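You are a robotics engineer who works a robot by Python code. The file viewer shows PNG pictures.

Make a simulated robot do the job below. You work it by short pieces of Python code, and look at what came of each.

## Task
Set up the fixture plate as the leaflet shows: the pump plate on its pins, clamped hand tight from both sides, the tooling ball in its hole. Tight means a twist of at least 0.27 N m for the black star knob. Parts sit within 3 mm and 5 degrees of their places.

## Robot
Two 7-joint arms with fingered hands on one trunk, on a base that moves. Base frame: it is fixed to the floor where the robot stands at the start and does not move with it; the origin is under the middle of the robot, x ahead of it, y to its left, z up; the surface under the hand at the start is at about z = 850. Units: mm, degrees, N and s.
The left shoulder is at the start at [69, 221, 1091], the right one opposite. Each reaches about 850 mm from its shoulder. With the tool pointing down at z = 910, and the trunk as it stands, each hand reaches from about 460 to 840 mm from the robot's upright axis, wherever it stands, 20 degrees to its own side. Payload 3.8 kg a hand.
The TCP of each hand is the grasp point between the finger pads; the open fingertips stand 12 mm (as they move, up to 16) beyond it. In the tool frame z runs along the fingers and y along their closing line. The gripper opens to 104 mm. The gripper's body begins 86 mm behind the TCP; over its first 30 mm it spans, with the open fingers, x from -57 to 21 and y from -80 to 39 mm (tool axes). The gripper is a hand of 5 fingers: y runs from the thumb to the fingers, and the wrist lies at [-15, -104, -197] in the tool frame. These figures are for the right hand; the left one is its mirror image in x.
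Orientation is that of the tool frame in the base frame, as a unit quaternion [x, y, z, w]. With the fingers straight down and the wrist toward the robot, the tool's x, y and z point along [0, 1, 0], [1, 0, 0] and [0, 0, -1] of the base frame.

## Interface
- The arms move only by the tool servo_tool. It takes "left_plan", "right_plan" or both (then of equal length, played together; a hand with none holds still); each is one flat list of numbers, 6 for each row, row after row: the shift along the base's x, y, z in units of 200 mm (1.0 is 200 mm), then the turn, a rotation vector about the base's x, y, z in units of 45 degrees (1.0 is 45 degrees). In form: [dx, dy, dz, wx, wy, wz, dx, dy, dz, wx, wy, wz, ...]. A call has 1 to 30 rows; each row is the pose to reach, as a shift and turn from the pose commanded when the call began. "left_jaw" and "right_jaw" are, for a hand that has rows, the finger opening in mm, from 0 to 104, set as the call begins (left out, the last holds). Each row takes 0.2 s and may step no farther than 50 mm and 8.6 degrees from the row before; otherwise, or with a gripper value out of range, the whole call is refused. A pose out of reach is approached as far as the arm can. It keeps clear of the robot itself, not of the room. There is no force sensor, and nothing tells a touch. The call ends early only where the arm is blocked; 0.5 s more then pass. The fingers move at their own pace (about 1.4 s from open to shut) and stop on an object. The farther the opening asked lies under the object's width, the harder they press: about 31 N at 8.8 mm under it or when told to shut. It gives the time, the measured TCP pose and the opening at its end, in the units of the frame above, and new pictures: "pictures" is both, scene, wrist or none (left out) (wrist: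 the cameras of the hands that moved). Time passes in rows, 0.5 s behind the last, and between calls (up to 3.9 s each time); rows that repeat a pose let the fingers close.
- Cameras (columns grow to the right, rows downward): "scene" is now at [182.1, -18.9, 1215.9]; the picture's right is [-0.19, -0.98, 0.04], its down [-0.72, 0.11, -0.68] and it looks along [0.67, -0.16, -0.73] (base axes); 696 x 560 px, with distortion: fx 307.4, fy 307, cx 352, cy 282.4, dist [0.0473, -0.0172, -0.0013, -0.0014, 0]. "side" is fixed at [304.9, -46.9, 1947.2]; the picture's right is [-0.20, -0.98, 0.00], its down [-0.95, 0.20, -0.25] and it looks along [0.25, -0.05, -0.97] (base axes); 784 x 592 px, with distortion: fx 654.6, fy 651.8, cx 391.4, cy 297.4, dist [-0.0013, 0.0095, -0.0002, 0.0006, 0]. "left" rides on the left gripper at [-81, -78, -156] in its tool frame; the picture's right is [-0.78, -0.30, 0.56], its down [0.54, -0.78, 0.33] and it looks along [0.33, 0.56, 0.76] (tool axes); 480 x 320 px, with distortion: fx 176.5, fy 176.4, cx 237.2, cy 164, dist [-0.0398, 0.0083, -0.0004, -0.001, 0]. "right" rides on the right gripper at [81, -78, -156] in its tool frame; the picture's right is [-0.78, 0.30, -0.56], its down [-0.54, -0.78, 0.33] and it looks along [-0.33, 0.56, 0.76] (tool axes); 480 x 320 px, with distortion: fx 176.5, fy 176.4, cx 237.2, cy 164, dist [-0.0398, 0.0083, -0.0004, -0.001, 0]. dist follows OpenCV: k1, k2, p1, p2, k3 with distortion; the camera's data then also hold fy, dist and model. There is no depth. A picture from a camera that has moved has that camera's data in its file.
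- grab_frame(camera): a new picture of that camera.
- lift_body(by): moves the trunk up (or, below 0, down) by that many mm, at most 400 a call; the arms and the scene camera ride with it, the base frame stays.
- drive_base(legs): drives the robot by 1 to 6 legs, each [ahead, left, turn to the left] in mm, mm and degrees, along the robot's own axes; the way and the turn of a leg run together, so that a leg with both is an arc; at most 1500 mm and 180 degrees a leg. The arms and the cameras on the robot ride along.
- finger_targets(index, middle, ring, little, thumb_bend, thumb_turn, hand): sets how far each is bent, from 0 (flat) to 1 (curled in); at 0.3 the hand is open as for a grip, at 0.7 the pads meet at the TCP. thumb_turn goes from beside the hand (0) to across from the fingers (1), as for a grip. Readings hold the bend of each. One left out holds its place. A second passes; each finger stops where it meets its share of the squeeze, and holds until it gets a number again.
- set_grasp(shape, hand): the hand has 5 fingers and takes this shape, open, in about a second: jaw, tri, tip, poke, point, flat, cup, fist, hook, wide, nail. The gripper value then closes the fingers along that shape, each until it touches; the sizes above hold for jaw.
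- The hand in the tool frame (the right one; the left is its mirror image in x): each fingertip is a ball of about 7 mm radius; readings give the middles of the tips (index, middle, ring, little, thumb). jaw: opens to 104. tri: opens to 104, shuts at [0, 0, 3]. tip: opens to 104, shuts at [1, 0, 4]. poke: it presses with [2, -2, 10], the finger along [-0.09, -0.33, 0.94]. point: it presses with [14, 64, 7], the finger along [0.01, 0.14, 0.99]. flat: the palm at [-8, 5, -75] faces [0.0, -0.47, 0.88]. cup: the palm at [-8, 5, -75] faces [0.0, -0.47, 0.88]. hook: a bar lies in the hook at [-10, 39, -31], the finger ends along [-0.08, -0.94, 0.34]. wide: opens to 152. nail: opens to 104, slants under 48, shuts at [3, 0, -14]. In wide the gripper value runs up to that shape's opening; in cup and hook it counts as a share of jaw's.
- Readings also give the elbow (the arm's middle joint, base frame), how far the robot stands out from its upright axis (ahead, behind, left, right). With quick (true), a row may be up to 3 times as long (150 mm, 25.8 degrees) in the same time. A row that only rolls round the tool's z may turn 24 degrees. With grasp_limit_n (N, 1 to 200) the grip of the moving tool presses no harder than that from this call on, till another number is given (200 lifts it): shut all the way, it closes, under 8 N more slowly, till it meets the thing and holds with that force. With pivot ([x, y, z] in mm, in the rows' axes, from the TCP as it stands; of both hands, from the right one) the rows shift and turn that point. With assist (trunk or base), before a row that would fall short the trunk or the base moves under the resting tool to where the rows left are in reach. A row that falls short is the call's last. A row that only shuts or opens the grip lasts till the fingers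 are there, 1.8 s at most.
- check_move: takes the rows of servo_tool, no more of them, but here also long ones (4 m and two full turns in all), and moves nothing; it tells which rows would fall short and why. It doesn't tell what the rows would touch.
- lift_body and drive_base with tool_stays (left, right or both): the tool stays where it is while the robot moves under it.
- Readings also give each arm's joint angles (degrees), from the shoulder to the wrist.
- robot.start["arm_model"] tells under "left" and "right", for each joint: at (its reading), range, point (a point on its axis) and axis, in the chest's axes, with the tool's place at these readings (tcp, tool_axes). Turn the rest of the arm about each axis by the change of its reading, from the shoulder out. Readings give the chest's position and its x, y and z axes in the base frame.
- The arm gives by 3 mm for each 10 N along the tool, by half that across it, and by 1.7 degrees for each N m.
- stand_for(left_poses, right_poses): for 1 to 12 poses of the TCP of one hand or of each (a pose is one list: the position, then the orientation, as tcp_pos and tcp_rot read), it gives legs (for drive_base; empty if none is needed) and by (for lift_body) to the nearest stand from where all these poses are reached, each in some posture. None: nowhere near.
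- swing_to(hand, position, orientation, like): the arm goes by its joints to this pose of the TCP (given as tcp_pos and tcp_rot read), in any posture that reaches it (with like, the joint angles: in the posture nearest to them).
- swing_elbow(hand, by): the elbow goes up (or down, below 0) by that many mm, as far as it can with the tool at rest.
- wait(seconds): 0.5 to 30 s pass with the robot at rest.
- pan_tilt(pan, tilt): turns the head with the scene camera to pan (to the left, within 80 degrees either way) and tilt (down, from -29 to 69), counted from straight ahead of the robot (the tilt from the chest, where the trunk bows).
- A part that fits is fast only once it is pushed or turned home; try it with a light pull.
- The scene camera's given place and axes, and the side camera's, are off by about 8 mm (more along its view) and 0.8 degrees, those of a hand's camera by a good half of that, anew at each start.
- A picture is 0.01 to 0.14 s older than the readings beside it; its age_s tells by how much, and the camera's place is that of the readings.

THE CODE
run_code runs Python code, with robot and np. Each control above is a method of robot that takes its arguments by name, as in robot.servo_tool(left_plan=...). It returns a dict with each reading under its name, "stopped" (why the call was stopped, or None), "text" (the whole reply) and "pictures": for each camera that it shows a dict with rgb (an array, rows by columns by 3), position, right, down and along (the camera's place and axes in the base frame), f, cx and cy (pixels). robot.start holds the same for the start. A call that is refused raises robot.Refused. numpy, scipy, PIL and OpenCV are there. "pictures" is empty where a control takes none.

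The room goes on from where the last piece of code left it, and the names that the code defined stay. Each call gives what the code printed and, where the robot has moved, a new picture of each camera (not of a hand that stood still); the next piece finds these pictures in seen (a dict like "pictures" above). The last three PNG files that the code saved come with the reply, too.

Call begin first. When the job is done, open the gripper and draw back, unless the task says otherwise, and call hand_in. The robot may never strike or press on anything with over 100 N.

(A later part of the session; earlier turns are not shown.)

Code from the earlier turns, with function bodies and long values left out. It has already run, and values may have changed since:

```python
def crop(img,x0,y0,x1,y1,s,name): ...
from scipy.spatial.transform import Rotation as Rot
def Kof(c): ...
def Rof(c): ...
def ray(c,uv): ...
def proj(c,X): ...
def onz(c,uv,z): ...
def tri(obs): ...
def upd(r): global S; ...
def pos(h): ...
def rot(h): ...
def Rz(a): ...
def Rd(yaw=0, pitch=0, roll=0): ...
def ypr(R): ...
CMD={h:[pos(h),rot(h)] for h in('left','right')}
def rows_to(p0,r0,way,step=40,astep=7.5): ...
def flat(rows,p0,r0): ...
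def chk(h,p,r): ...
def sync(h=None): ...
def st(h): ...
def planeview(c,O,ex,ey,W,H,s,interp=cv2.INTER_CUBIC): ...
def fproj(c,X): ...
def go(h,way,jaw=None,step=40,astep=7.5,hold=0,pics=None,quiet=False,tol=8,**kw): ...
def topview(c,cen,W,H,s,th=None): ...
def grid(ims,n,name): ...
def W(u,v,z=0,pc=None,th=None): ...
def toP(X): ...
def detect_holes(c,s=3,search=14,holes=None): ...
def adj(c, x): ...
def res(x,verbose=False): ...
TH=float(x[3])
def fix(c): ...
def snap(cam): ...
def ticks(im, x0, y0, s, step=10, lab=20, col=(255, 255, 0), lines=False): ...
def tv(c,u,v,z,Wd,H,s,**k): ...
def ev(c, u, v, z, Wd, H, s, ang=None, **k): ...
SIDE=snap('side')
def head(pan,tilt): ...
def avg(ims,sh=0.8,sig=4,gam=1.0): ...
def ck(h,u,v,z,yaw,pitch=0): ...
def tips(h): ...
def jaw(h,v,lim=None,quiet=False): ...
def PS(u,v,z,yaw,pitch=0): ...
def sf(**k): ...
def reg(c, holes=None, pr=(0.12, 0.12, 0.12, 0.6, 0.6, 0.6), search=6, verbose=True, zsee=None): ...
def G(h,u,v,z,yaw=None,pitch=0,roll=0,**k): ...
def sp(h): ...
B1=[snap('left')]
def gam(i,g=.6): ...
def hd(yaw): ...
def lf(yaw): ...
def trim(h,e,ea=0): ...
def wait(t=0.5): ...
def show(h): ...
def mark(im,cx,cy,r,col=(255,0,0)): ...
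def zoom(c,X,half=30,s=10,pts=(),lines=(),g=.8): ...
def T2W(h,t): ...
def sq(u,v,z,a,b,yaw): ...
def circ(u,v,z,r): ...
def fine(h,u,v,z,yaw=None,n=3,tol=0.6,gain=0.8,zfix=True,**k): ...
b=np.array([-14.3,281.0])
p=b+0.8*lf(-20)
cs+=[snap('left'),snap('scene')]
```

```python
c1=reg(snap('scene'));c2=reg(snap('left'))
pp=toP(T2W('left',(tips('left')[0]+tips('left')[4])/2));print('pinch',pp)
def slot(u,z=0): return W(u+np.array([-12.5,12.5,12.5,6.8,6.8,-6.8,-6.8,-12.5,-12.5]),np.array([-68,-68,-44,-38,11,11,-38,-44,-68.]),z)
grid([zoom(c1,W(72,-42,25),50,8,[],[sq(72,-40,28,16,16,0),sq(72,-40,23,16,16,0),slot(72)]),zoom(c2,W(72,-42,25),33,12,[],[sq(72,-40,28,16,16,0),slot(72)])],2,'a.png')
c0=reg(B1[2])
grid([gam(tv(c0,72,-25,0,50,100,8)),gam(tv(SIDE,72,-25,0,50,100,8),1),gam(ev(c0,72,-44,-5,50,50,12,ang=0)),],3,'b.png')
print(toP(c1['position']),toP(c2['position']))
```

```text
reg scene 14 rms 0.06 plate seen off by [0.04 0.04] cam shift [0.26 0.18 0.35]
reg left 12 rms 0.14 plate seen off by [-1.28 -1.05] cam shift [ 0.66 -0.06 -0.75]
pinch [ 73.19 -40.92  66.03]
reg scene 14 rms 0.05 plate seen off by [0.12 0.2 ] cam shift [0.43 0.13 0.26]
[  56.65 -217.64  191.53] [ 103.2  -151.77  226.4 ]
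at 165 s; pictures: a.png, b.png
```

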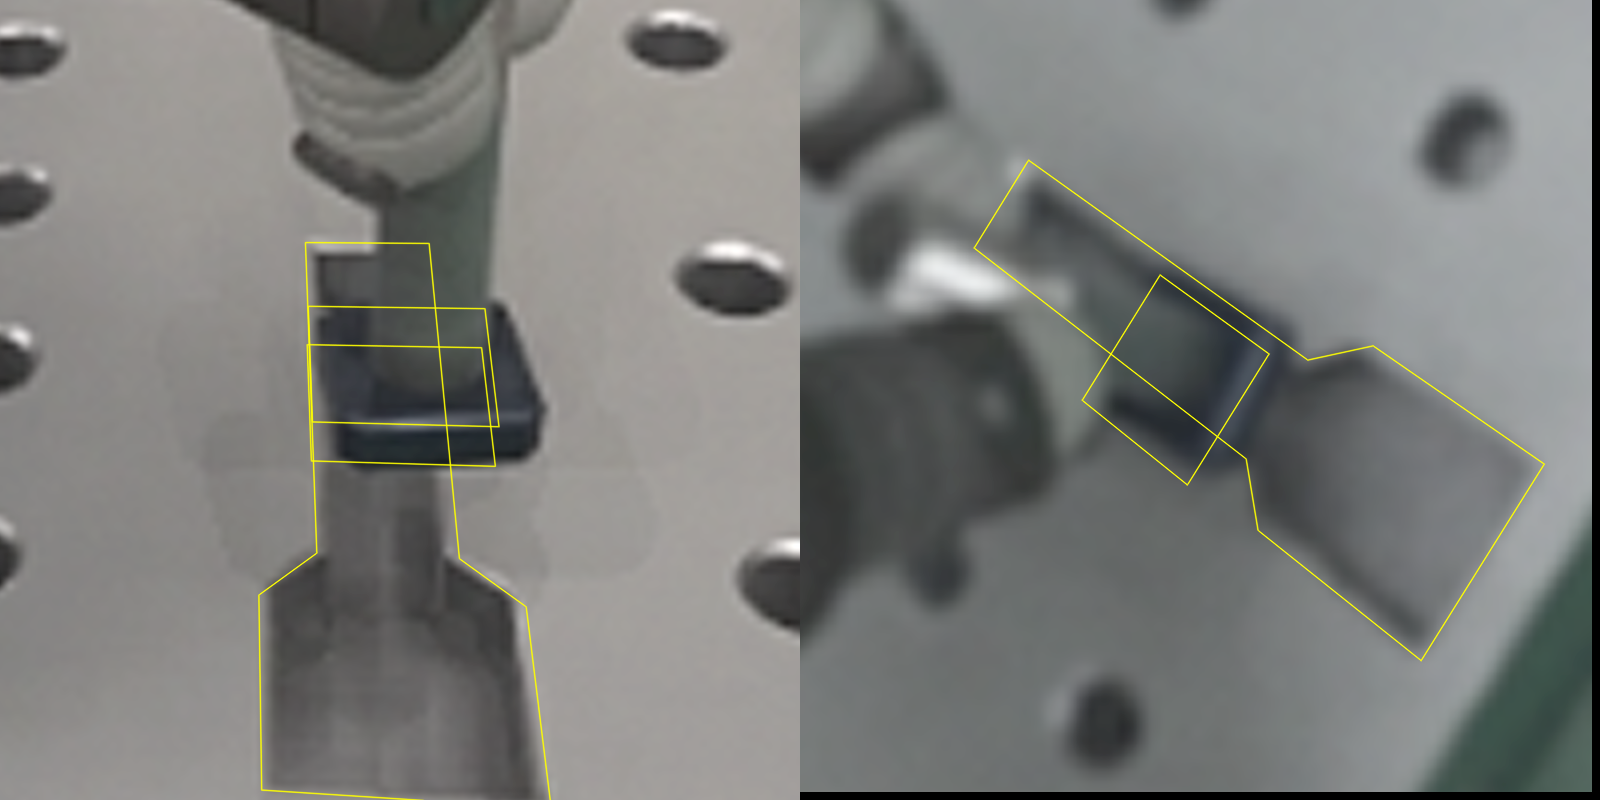

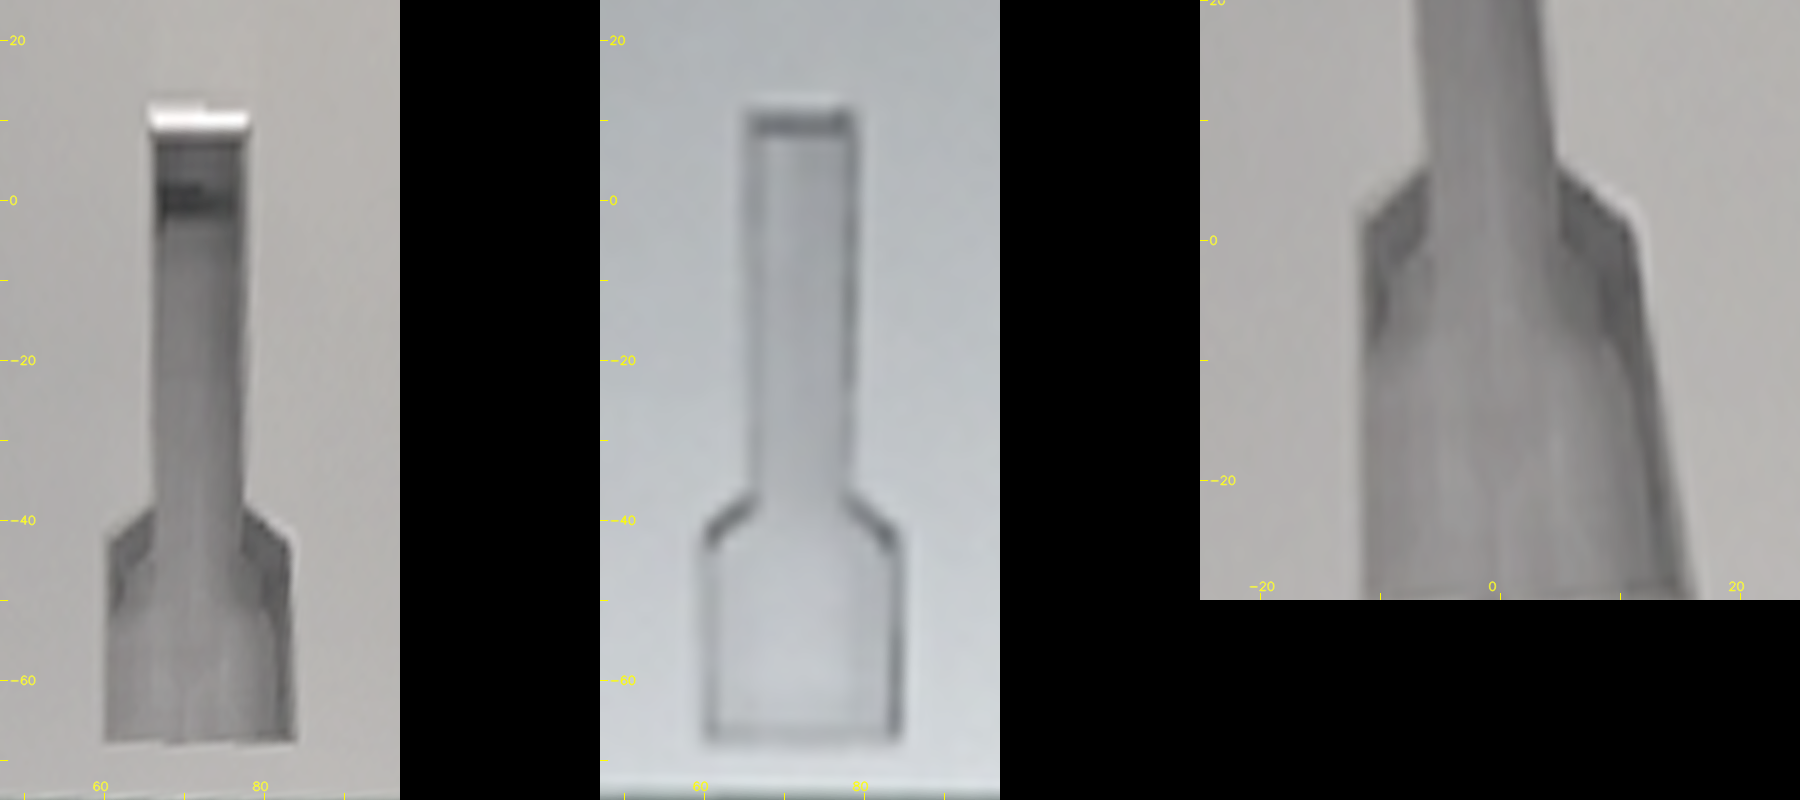

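```python
def rp(h,du=0,dv=0,dz=0,yaw=0,tu=0,tv_=0,piv=None,**k):
    # relative move in plate axes; tu>0 swings what hangs below toward +u, tv_>0 toward +v; piv: pivot in plate coordinates
    eu=Rz(TH).apply([0,-1,0]);evv=Rz(TH).apply([1,0,0])
    dR=Rot.from_rotvec(np.radians(yaw*np.array([0,0,1.])-tu*evv+tv_*eu))
    p0,r0=CMD[h];q=p0 if piv is None else W(*piv)
    k.setdefault('quiet',True)
    r=go(h,(q+dR.apply(p0-q)+du*eu+dv*evv+[0,0,dz],dR*r0),**k);sp(h);return r
rp('left',-1.6,-14,-18,yaw=-4,tu=-2.5,step=10)
c1=reg(snap('scene'));c2=reg(snap('left'))
def slot(u,z=0): return W(u+np.array([-11.5,11.5,11.5,5.2,5.2,-5.2,-5.2,-11.5,-11.5]),np.array([-67,-67,-43,-38,10,10,-38,-43,-67.]),z)
def boltview(u,v,zb,cs,name='a.png'):
    grid([zoom(c,W(u,v,zb+12),*((50,8) if c['cam']=='scene' else (28,14)),[],[sq(u,v,zb+5.5,16,16,0),sq(u,v,zb,16,16,0),circ(u,v,zb+58,4)]) for c in cs],len(cs),name)
boltview(72,-54,5,[c1,c2])
```

```text
left uvz [ 70.26 -52.68  51.48] ypr [-34.13  -1.29   2.27] err [-0.14  1.32 -0.52] [-0.11  0.04  0.15] open 4.2 elbow [-315. -129.  185.] q [149  50 -85 131  97 -82  60]
reg scene 13 rms 0.06 plate seen off by [ 0.06 -0.15] cam shift [0.45 0.16 0.16]
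reg left 12 rms 0.19 plate seen off by [ 0.12 -1.52] cam shift [ 0.95 -0.24 -0.55]
at 166 s; pictures: scene, left, side, a.png
```

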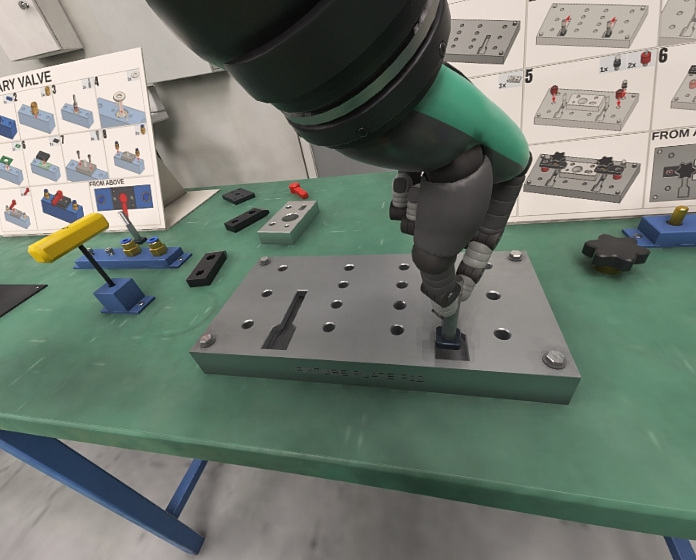

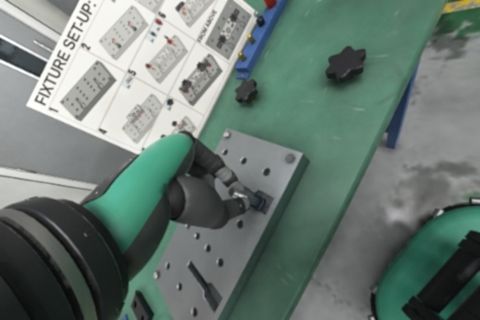

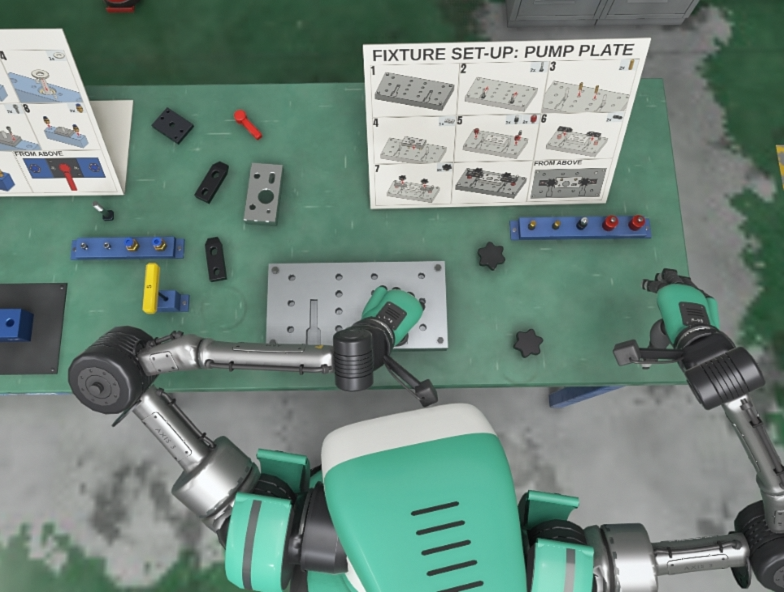

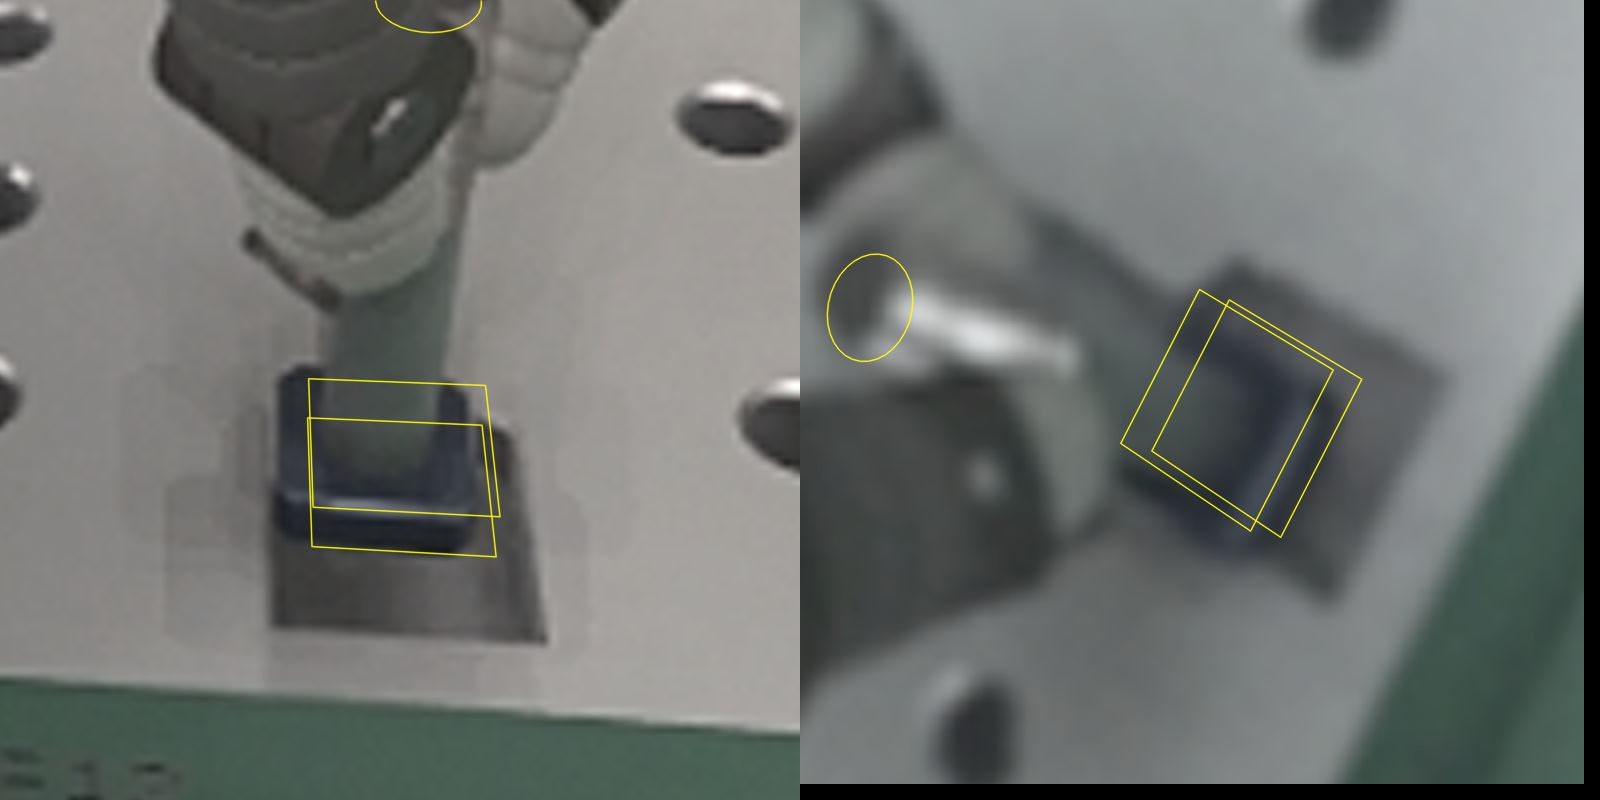

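```python
rp('left',0.3,-2,-4,yaw=0.7,tu=2.3,step=10)
rp('left',0,0,-10,step=3)
c1=reg(snap('scene'));c2=reg(snap('left'))
boltview(72,-55,-9,[c1,c2]);show('left')
```

```text
left uvz [ 69.87 -56.62  47.68] ypr [-33.59  -0.18   0.45] err [-0.83 -0.62 -0.32] [-0.3  -0.13  0.25] open 4.2 elbow [-319. -128.  180.] q [148  51 -84 132  96 -80  61]
left uvz [ 69.32 -55.81  37.58] ypr [-33.6   -0.29   0.5 ] err [-1.38  0.19 -0.42] [-0.3  -0.24  0.29] open 4.2 elbow [-321. -133.  178.] q [147  52 -85 134  94 -80  62]
reg scene 14 rms 0.07 plate seen off by [ 0.12 -0.08] cam shift [ 0.77 -0.16 -0.04]
reg left 11 rms 0.14 plate seen off by [-0.53 -0.17] cam shift [-0.23 -0.21 -0.  ]
    tip open 4.2 I [-0.6  9.7  3.9] M [  9.4  -1.5 -59. ] T [ 0.  -9.6  2.6] [0.67, 1.0, 1.0, 1.0, 0.7, 1.0]
at 167 s; pictures: scene, left, side, a.png
```

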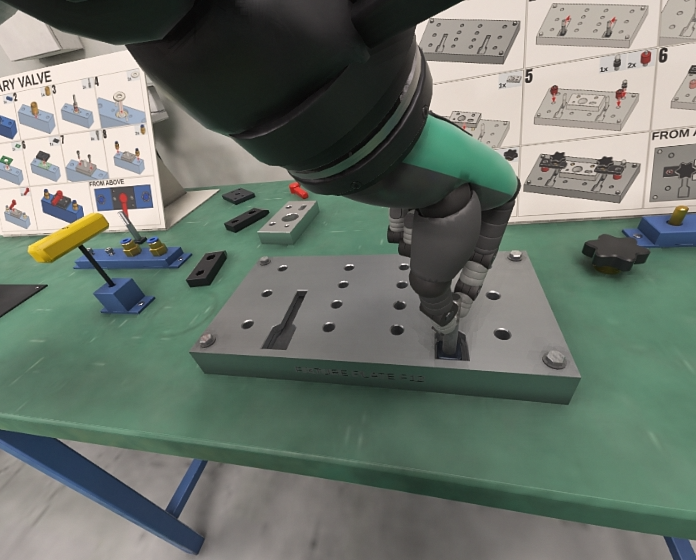

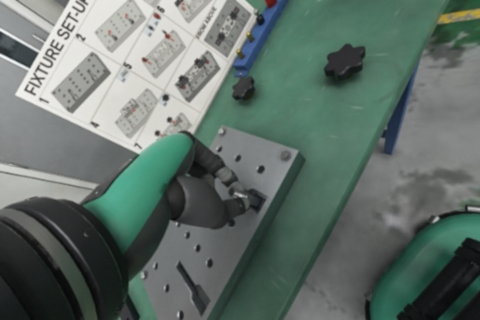

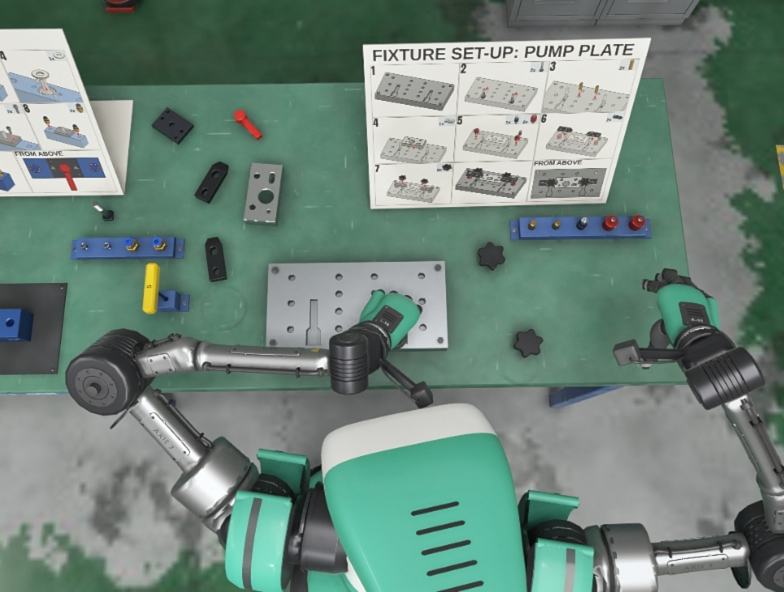

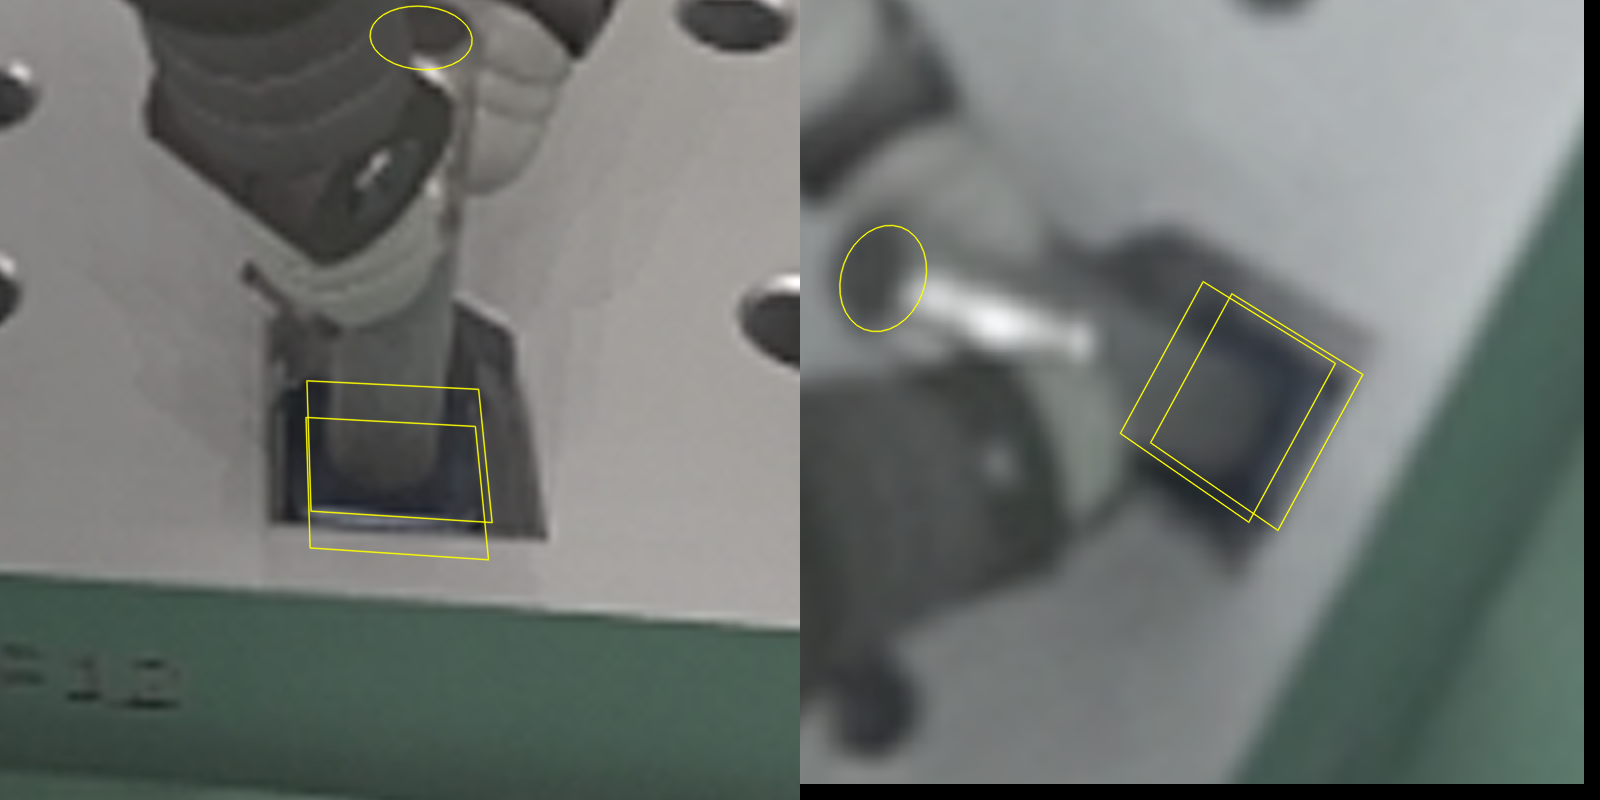

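```python
rp('left',1.3,2,0,step=10)
ims=[]
for i in range(5):
    rp('left',0,0,-1.5,hold=1);show('left')
    c=snap('scene');ims.append(zoom(c,W(72,-53,0),27,6,[],[slot(72)]))
grid(ims,5,'a.png')
```

```text
left uvz [ 72.26 -54.14  37.88] ypr [-33.6   -0.29   0.5 ] err [ 0.26 -0.14 -0.12] [-0.3  -0.24  0.29] open 4.2 elbow [-319. -130.  177.] q [147  51 -85 133  94 -80  62]
left uvz [ 72.14 -56.19  37.38] ypr [-33.6   -0.29   0.5 ] err [ 0.14 -2.19  0.88] [-0.3  -0.24  0.29] open 4.2 elbow [-319. -130.  177.] q [147  51 -85 133  94 -80  62]
    tip open 4.2 I [-0.6  9.7  3.9] M [  9.4  -1.5 -59. ] T [ 0.  -9.6  2.6] [0.67, 1.0, 1.0, 1.0, 0.7, 1.0]
left uvz [ 70.88 -54.39  34.78] ypr [-33.6   -0.29   0.5 ] err [-1.12 -0.39 -0.22] [-0.3  -0.24  0.29] open 4.2 elbow [-319. -130.  178.] q [147  52 -85 134  94 -79  62]
    tip open 4.2 I [-0.6  9.7  3.9] M [  9.4  -1.5 -59. ] T [ 0.  -9.6  2.6] [0.67, 1.0, 1.0, 1.0, 0.7, 1.0]
left uvz [ 70.76 -53.2   32.78] ypr [-33.6   -0.29   0.5 ] err [-1.24  0.8  -0.72] [-0.3  -0.24  0.29] open 4.1 elbow [-320. -130.  177.] q [147  52 -86 134  94 -79  62]
    tip open 4.1 I [-0.6  9.7  3.9] M [  9.4  -1.5 -59. ] T [ 0.  -9.6  2.6] [0.67, 1.0, 1.0, 1.0, 0.7, 1.0]
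left uvz [ 70.32 -55.21  32.28] ypr [-33.6   -0.29   0.5 ] err [-1.68 -1.21  0.28] [-0.3  -0.24  0.29] open 4.0 elbow [-321. -128.  176.] q [147  52 -86 134  93 -79  62]
    tip open 4.0 I [-1.2  8.3  4.7] M [  9.4  -1.5 -59. ] T [  0.9 -11.    4.4] [0.68, 1.0, 1.0, 1.0, 0.7, 1.0]
left uvz [ 70.5  -53.96  31.88] ypr [-33.6   -0.29   0.5 ] err [-1.5   0.04  1.38] [-0.3  -0.24  0.29] open 4.2 elbow [-322. -130.  175.] q [147  51 -86 134  93 -79  62]
    tip open 4.2 I [-1.2  8.3  4.7] M [  9.4  -1.5 -59. ] T [  1.1 -10.2   3. ] [0.68, 1.0, 1.0, 1.0, 0.7, 1.0]
at 171 s; pictures: scene, left, side, a.png
```

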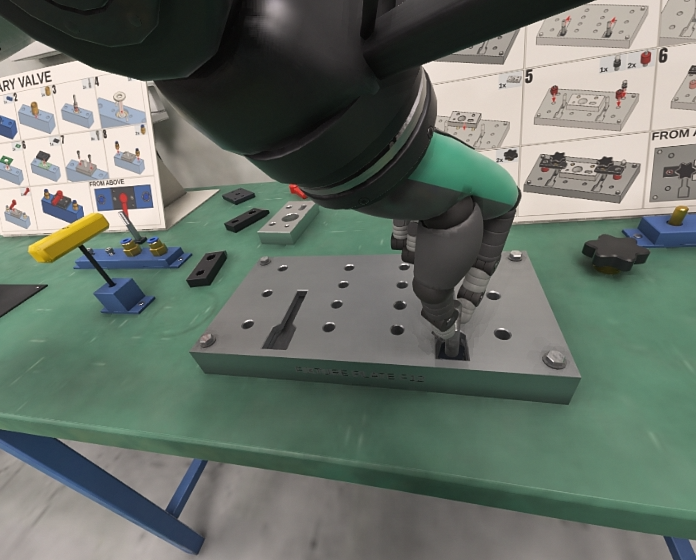

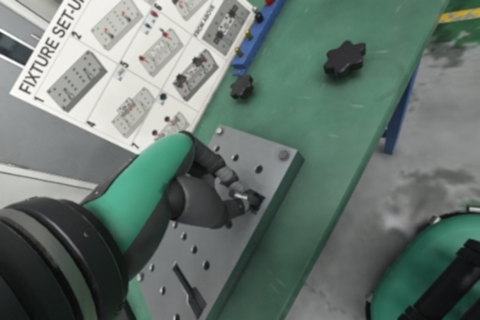

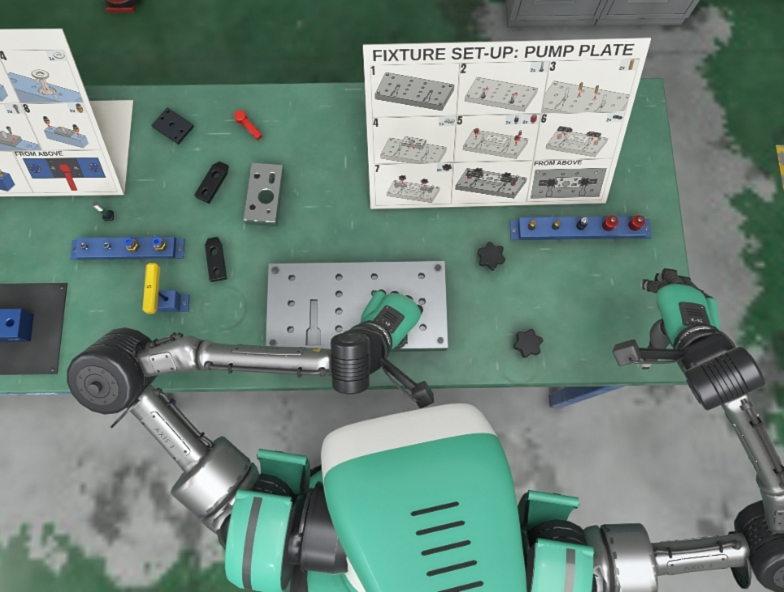

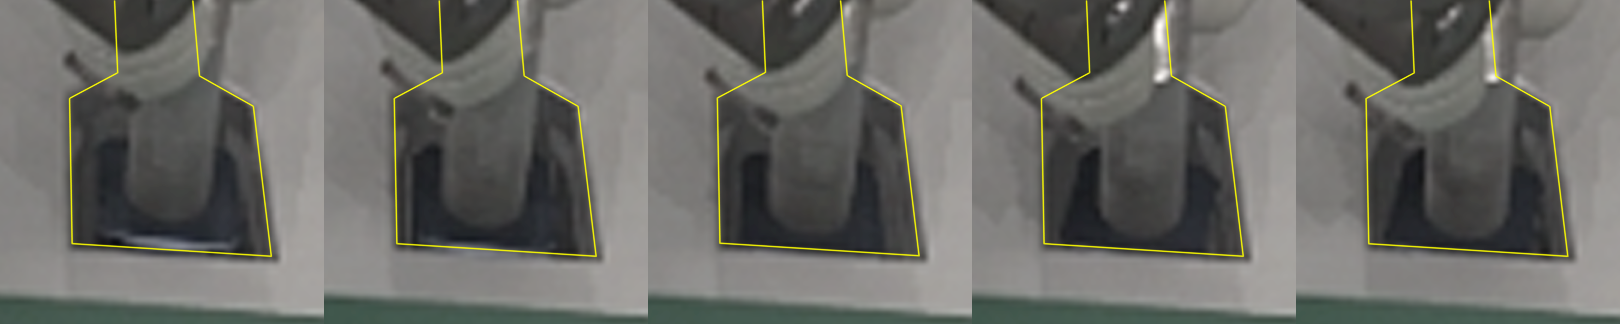

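```python
rp('left',0,0,1.5,hold=1);show('left')
c1=reg(snap('scene'));c2=reg(snap('left'))
grid([gam(tv(c,72,-54,-8,40,40,16),.5) for c in(c1,c2)],2,'a.png')
```

```text
left uvz [ 70.56 -53.74  32.28] ypr [-33.6   -0.29   0.5 ] err [-1.44  0.26  0.28] [-0.3  -0.24  0.29] open 3.8 elbow [-322. -130.  175.] q [147  51 -86 134  93 -79  62]
    tip open 3.8 I [-1.3 10.5  4.2] M [  9.4  -1.5 -59. ] T [-0.7 -9.6  3.8] [0.68, 1.0, 1.0, 1.0, 0.7, 1.0]
reg scene 13 rms 0.07 plate seen off by [0.17 0.01] cam shift [ 0.57 -0.07 -0.05]
reg left 10 rms 0.17 plate seen off by [-0.08 -0.11] cam shift [ 0.05 -0.16  0.26]
at 172 s; pictures: scene, side, a.png
```

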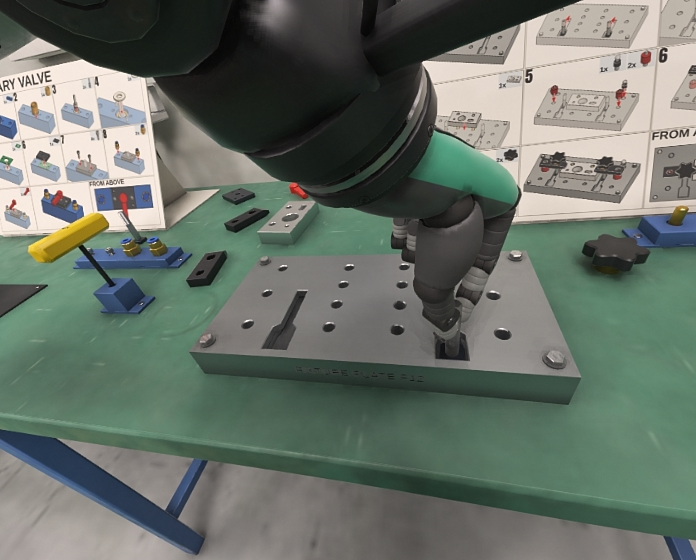

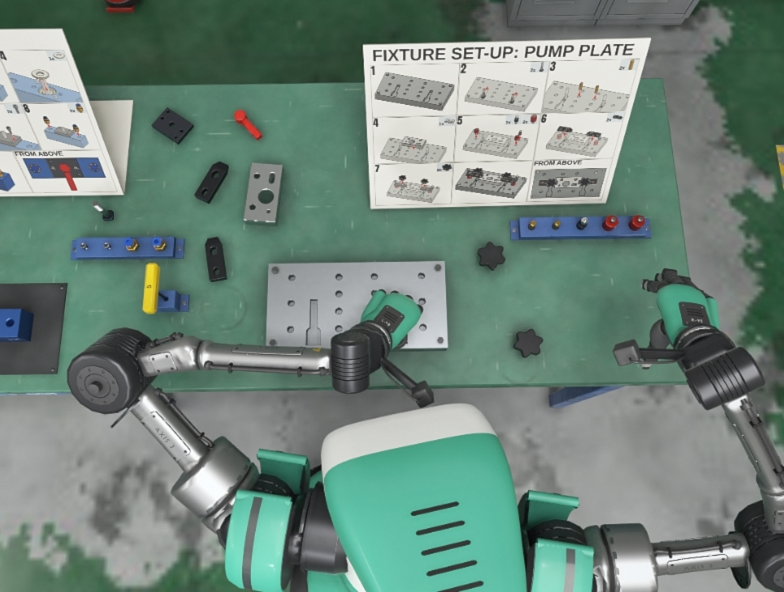

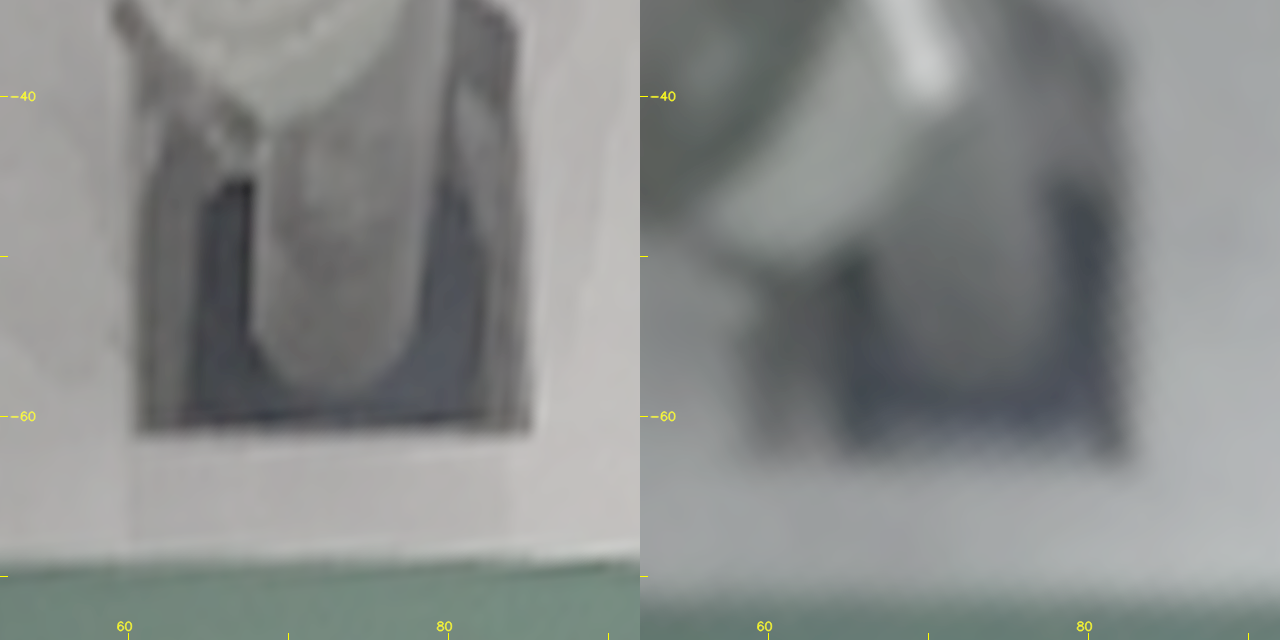

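```python
rp('left',-0.4,0,1.0,yaw=1.5)
ims=[]
for i in range(4):
    rp('left',0,6,0,step=3,hold=1);show('left')
    c=snap('scene');d=snap('left');v=-54+6*(i+1)
    ims.append([zoom(k,W(72,v,8),n,s,[],[slot(72),sq(72,v,-8,17,17,0),circ(72,v,44,4.8)]) for k,n,s in((c,34,6),(d,25,8))])
grid([a for a,b in ims]+[b for a,b in ims],4,'a.png')
```

```text
left uvz [ 71.09 -53.85  33.58] ypr [-32.1   -0.06   0.15] err [-0.51  0.15  0.58] [-0.31 -0.01 -0.05] open 3.8 elbow [-321. -132.  181.] q [147  52 -87 134  93 -79  64]
left uvz [ 71.5  -48.99  33.78] ypr [-32.1   -0.06   0.15] err [-0.1  -0.99  0.78] [-0.31 -0.01 -0.05] open 4.0 elbow [-323. -133.  178.] q [147  51 -87 133  92 -79  63]
    tip open 4.0 I [-1.3  9.8  4.7] M [  9.4  -1.5 -59. ] T [-0.7 -9.6  3.8] [0.68, 1.0, 1.0, 1.0, 0.7, 1.0]
left uvz [ 71.84 -41.6   33.28] ypr [-32.1   -0.1    0.05] err [0.24 0.4  0.28] [-0.31 -0.05 -0.16] open 4.4 elbow [-320. -132.  176.] q [146  51 -87 132  92 -79  62]
    tip open 4.4 I [-1.3  9.8  4.7] M [  9.4  -1.5 -59. ] T [-1.  -8.5  2.8] [0.67, 1.0, 1.0, 1.0, 0.7, 1.0]
left uvz [ 71.42 -36.08  32.38] ypr [-32.1   -0.1    0.05] err [-0.18 -0.08 -0.62] [-0.31 -0.05 -0.16] open 4.4 elbow [-321. -131.  173.] q [146  51 -87 132  91 -78  61]
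    tip open 4.4 I [-1.3  9.8  4.7] M [  9.4  -1.5 -59. ] T [-1.  -8.5  2.8] [0.67, 1.0, 1.0, 1.0, 0.7, 1.0]
left uvz [ 71.09 -32.68  33.28] ypr [-31.95  -0.22   0.35] err [-0.51 -2.68  0.28] [-0.15 -0.17  0.14] open 4.8 elbow [-317. -129.  177.] q [145  51 -87 131  91 -79  61]
    tip open 4.8 I [-0.8  6.8  2.5] M [  9.4  -1.5 -59. ] T [ -1.8 -11.    3.7] [0.7, 1.0, 1.0, 1.0, 0.7, 1.0]
at 176 s; pictures: scene, left, side, a.png
```

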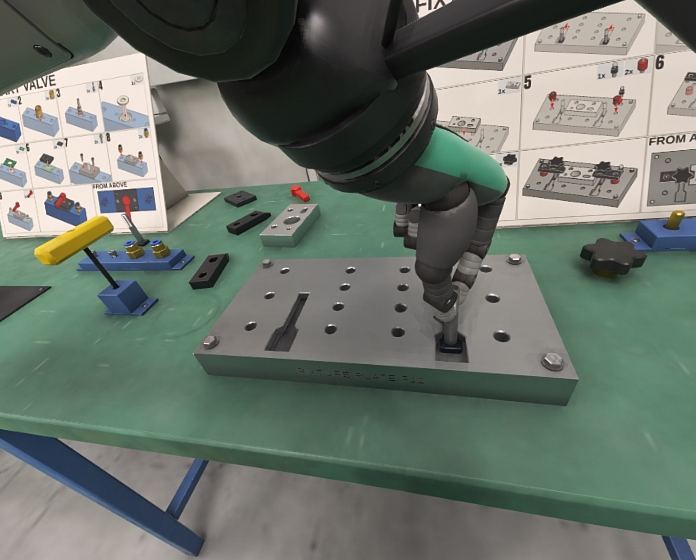

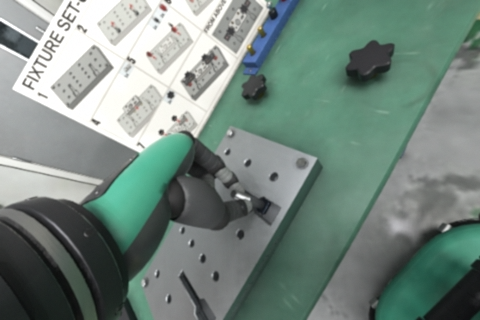

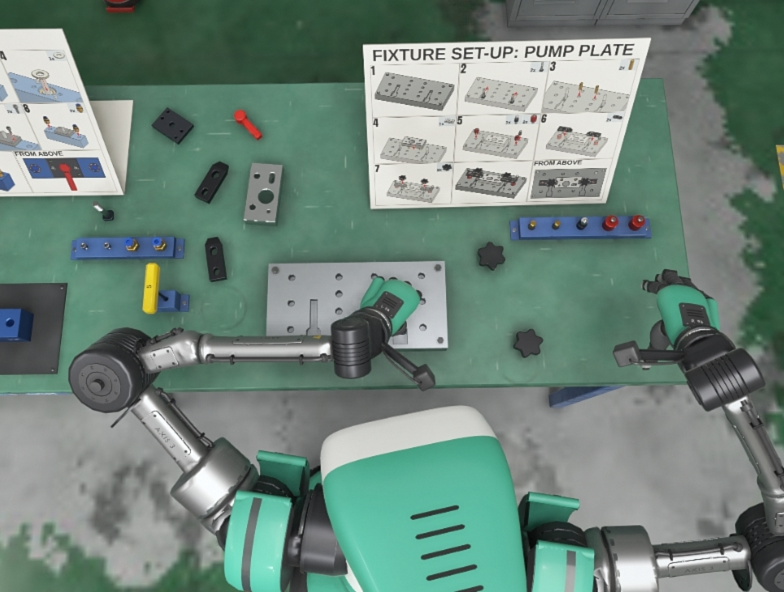

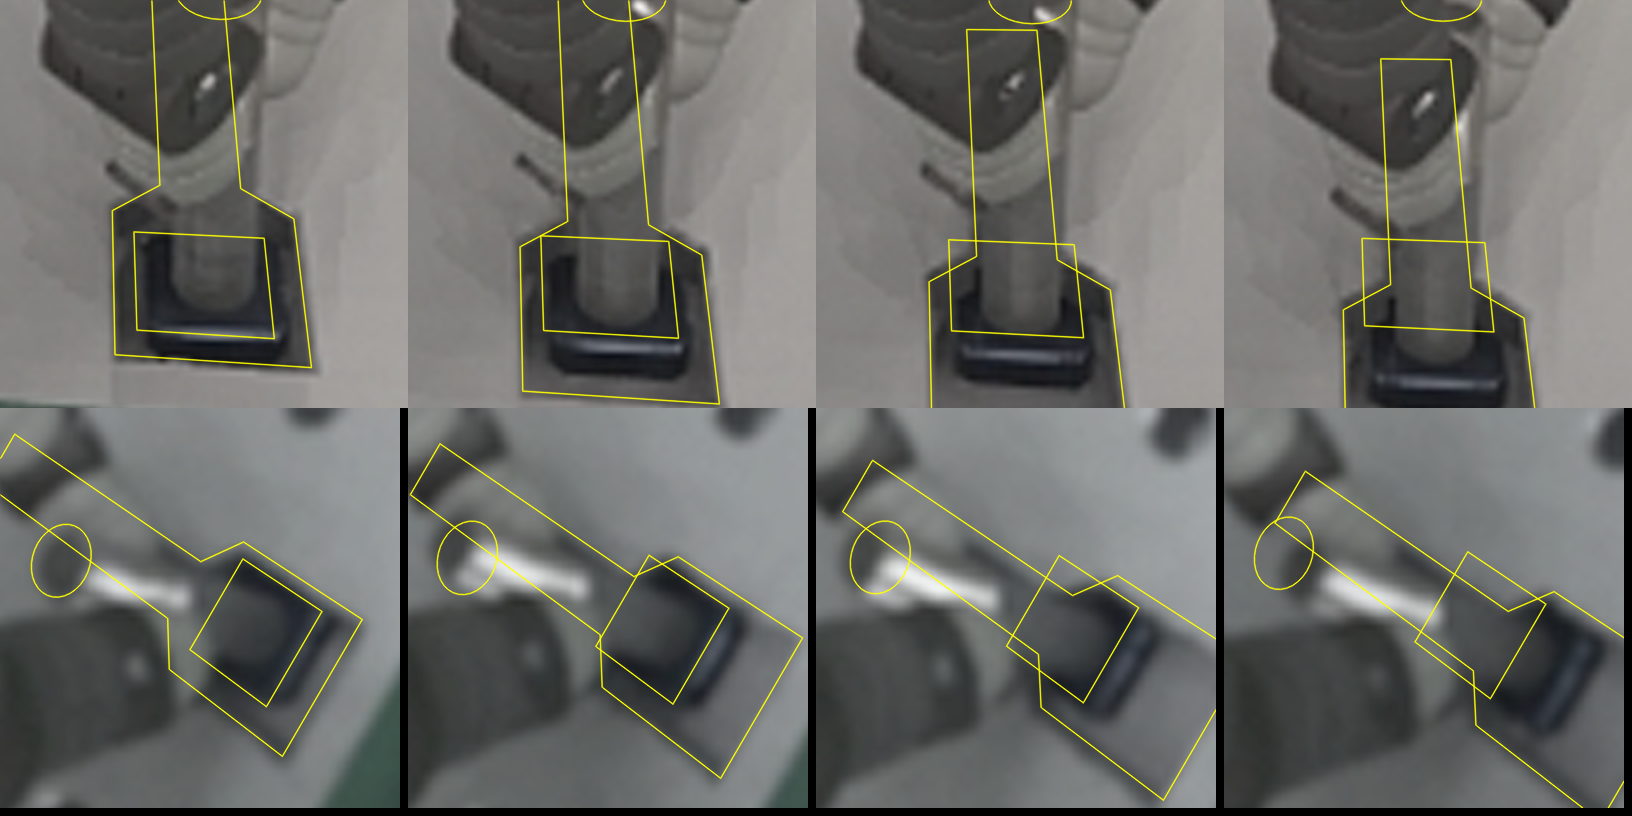

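```python
def bv(u,v,zt=-8):
    c=snap('scene');d=snap('left')
    return [zoom(k,W(u,v,8),n,s,[],[slot(np.sign(u)*72),sq(u,v,zt,17,17,0),circ(u,v,zt+52,4.8)]) for k,n,s in((c,34,6),(d,25,8))]
ims=[]
rp('left',-0.5,-5,0,step=2.5,hold=1);show('left');ims.append(bv(72,-39))
rp('left',0,-4,0,step=2,hold=1);show('left');ims.append(bv(72,-39))
rp('left',0,0,1,hold=1);show('left');ims.append(bv(72,-39))
grid([a for a,b in ims]+[b for a,b in ims],3,'a.png')
```

```text
left uvz [ 71.28 -34.79  33.48] ypr [-31.59   0.19   0.42] err [0.18 0.21 0.48] [0.21 0.24 0.21] open 5.8 elbow [-318. -127.  177.] q [146  51 -87 132  91 -79  62]
    tip open 5.8 I [-2.4  8.7  2.9] M [  9.4  -1.5 -59. ] T [ -1.7 -10.6   3.1] [0.69, 1.0, 1.0, 1.0, 0.69, 1.0]
left uvz [ 70.19 -40.38  33.38] ypr [-31.59   0.34   0.48] err [-0.91 -1.38  0.38] [0.21 0.39 0.27] open 5.7 elbow [-323. -131.  175.] q [146  51 -87 132  91 -79  62]
    tip open 5.7 I [-1.3  9.5  4.2] M [  9.4  -1.5 -59. ] T [ 0.9 -9.7  3.1] [0.68, 1.0, 1.0, 1.0, 0.69, 1.0]
left uvz [ 70.22 -39.97  33.68] ypr [-31.59   0.19   0.42] err [-0.88 -0.97 -0.32] [0.21 0.24 0.21] open 5.7 elbow [-323. -131.  175.] q [146  51 -87 132  91 -79  62]
    tip open 5.7 I [-1.3  9.5  4.2] M [  9.4  -1.5 -59. ] T [ 0.9 -9.7  3.1] [0.68, 1.0, 1.0, 1.0, 0.69, 1.0]
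at 178 s; pictures: scene, left, side, a.png
```

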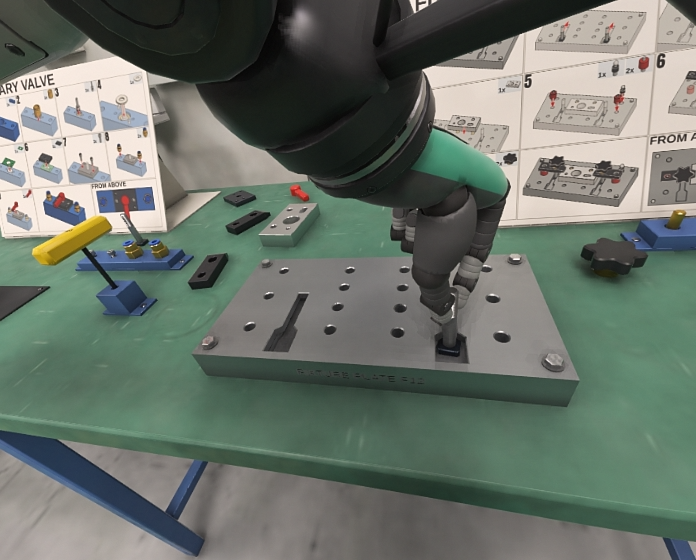

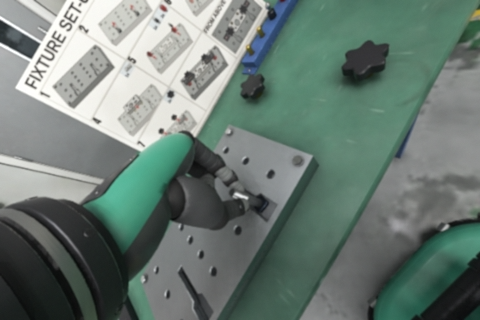

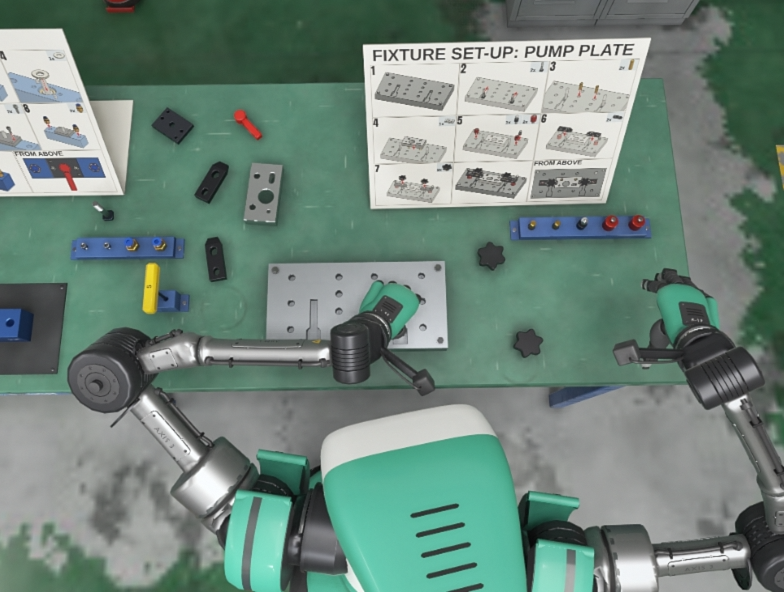

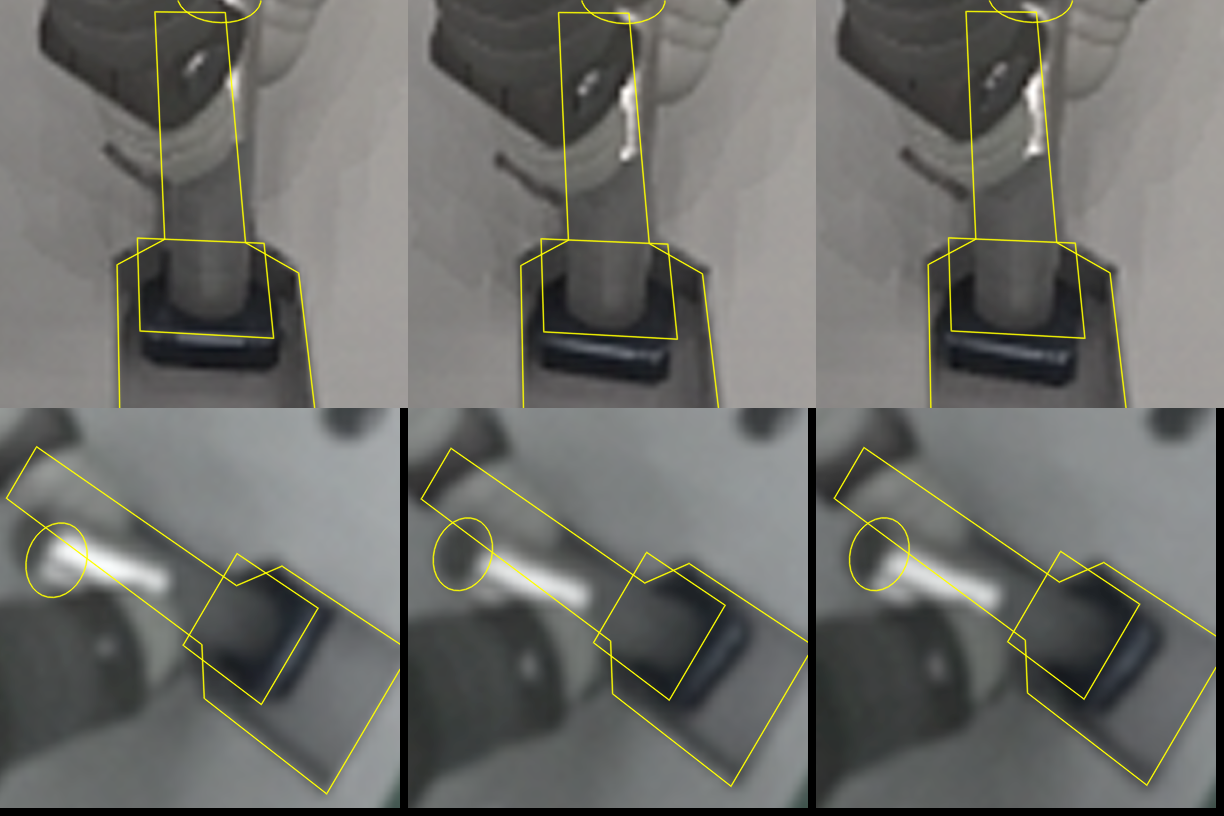

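```python
rp('left',0.3,-2,-0.8,yaw=3,hold=1)
jaw('left',30);wait(0.5)
c1=reg(snap('scene'));c2=reg(snap('left'))
grid([zoom(k,W(72,-42,18),n,s,[],[slot(72),sq(72,-42,-8,17,17,0),circ(72,-42,44,4.8)]) for k,n,s in((c1,50,8),(c2,30,13))],2,'a.png')
```

```text
left uvz [ 70.39 -39.83  32.38] ypr [-28.97   0.2    0.41] err [-1.01  1.17 -0.82] [-0.18  0.25  0.21] open 5.7 elbow [-316. -130.  180.] q [146  50 -87 132  91 -81  66]
tip 30 -> 27.9 [[-0.1, 22.6, 4.2], [8.2, -4.6, -48.0], [25.2, -6.0, -56.8], [36.3, -7.9, -63.6], [1.2, -22.3, 4.2]] [0.58, 0.94, 0.96, 0.97, 0.6, 1.0] {} None
reg scene 14 rms 0.07 plate seen off by [ 0.04 -0.04] cam shift [ 0.87 -0.5   0.48]
reg left 9 rms 0.14 plate seen off by [ 0.22 -1.  ] cam shift [ 0.23 -0.27  0.23]
at 181 s; pictures: scene, left, side, a.png
```

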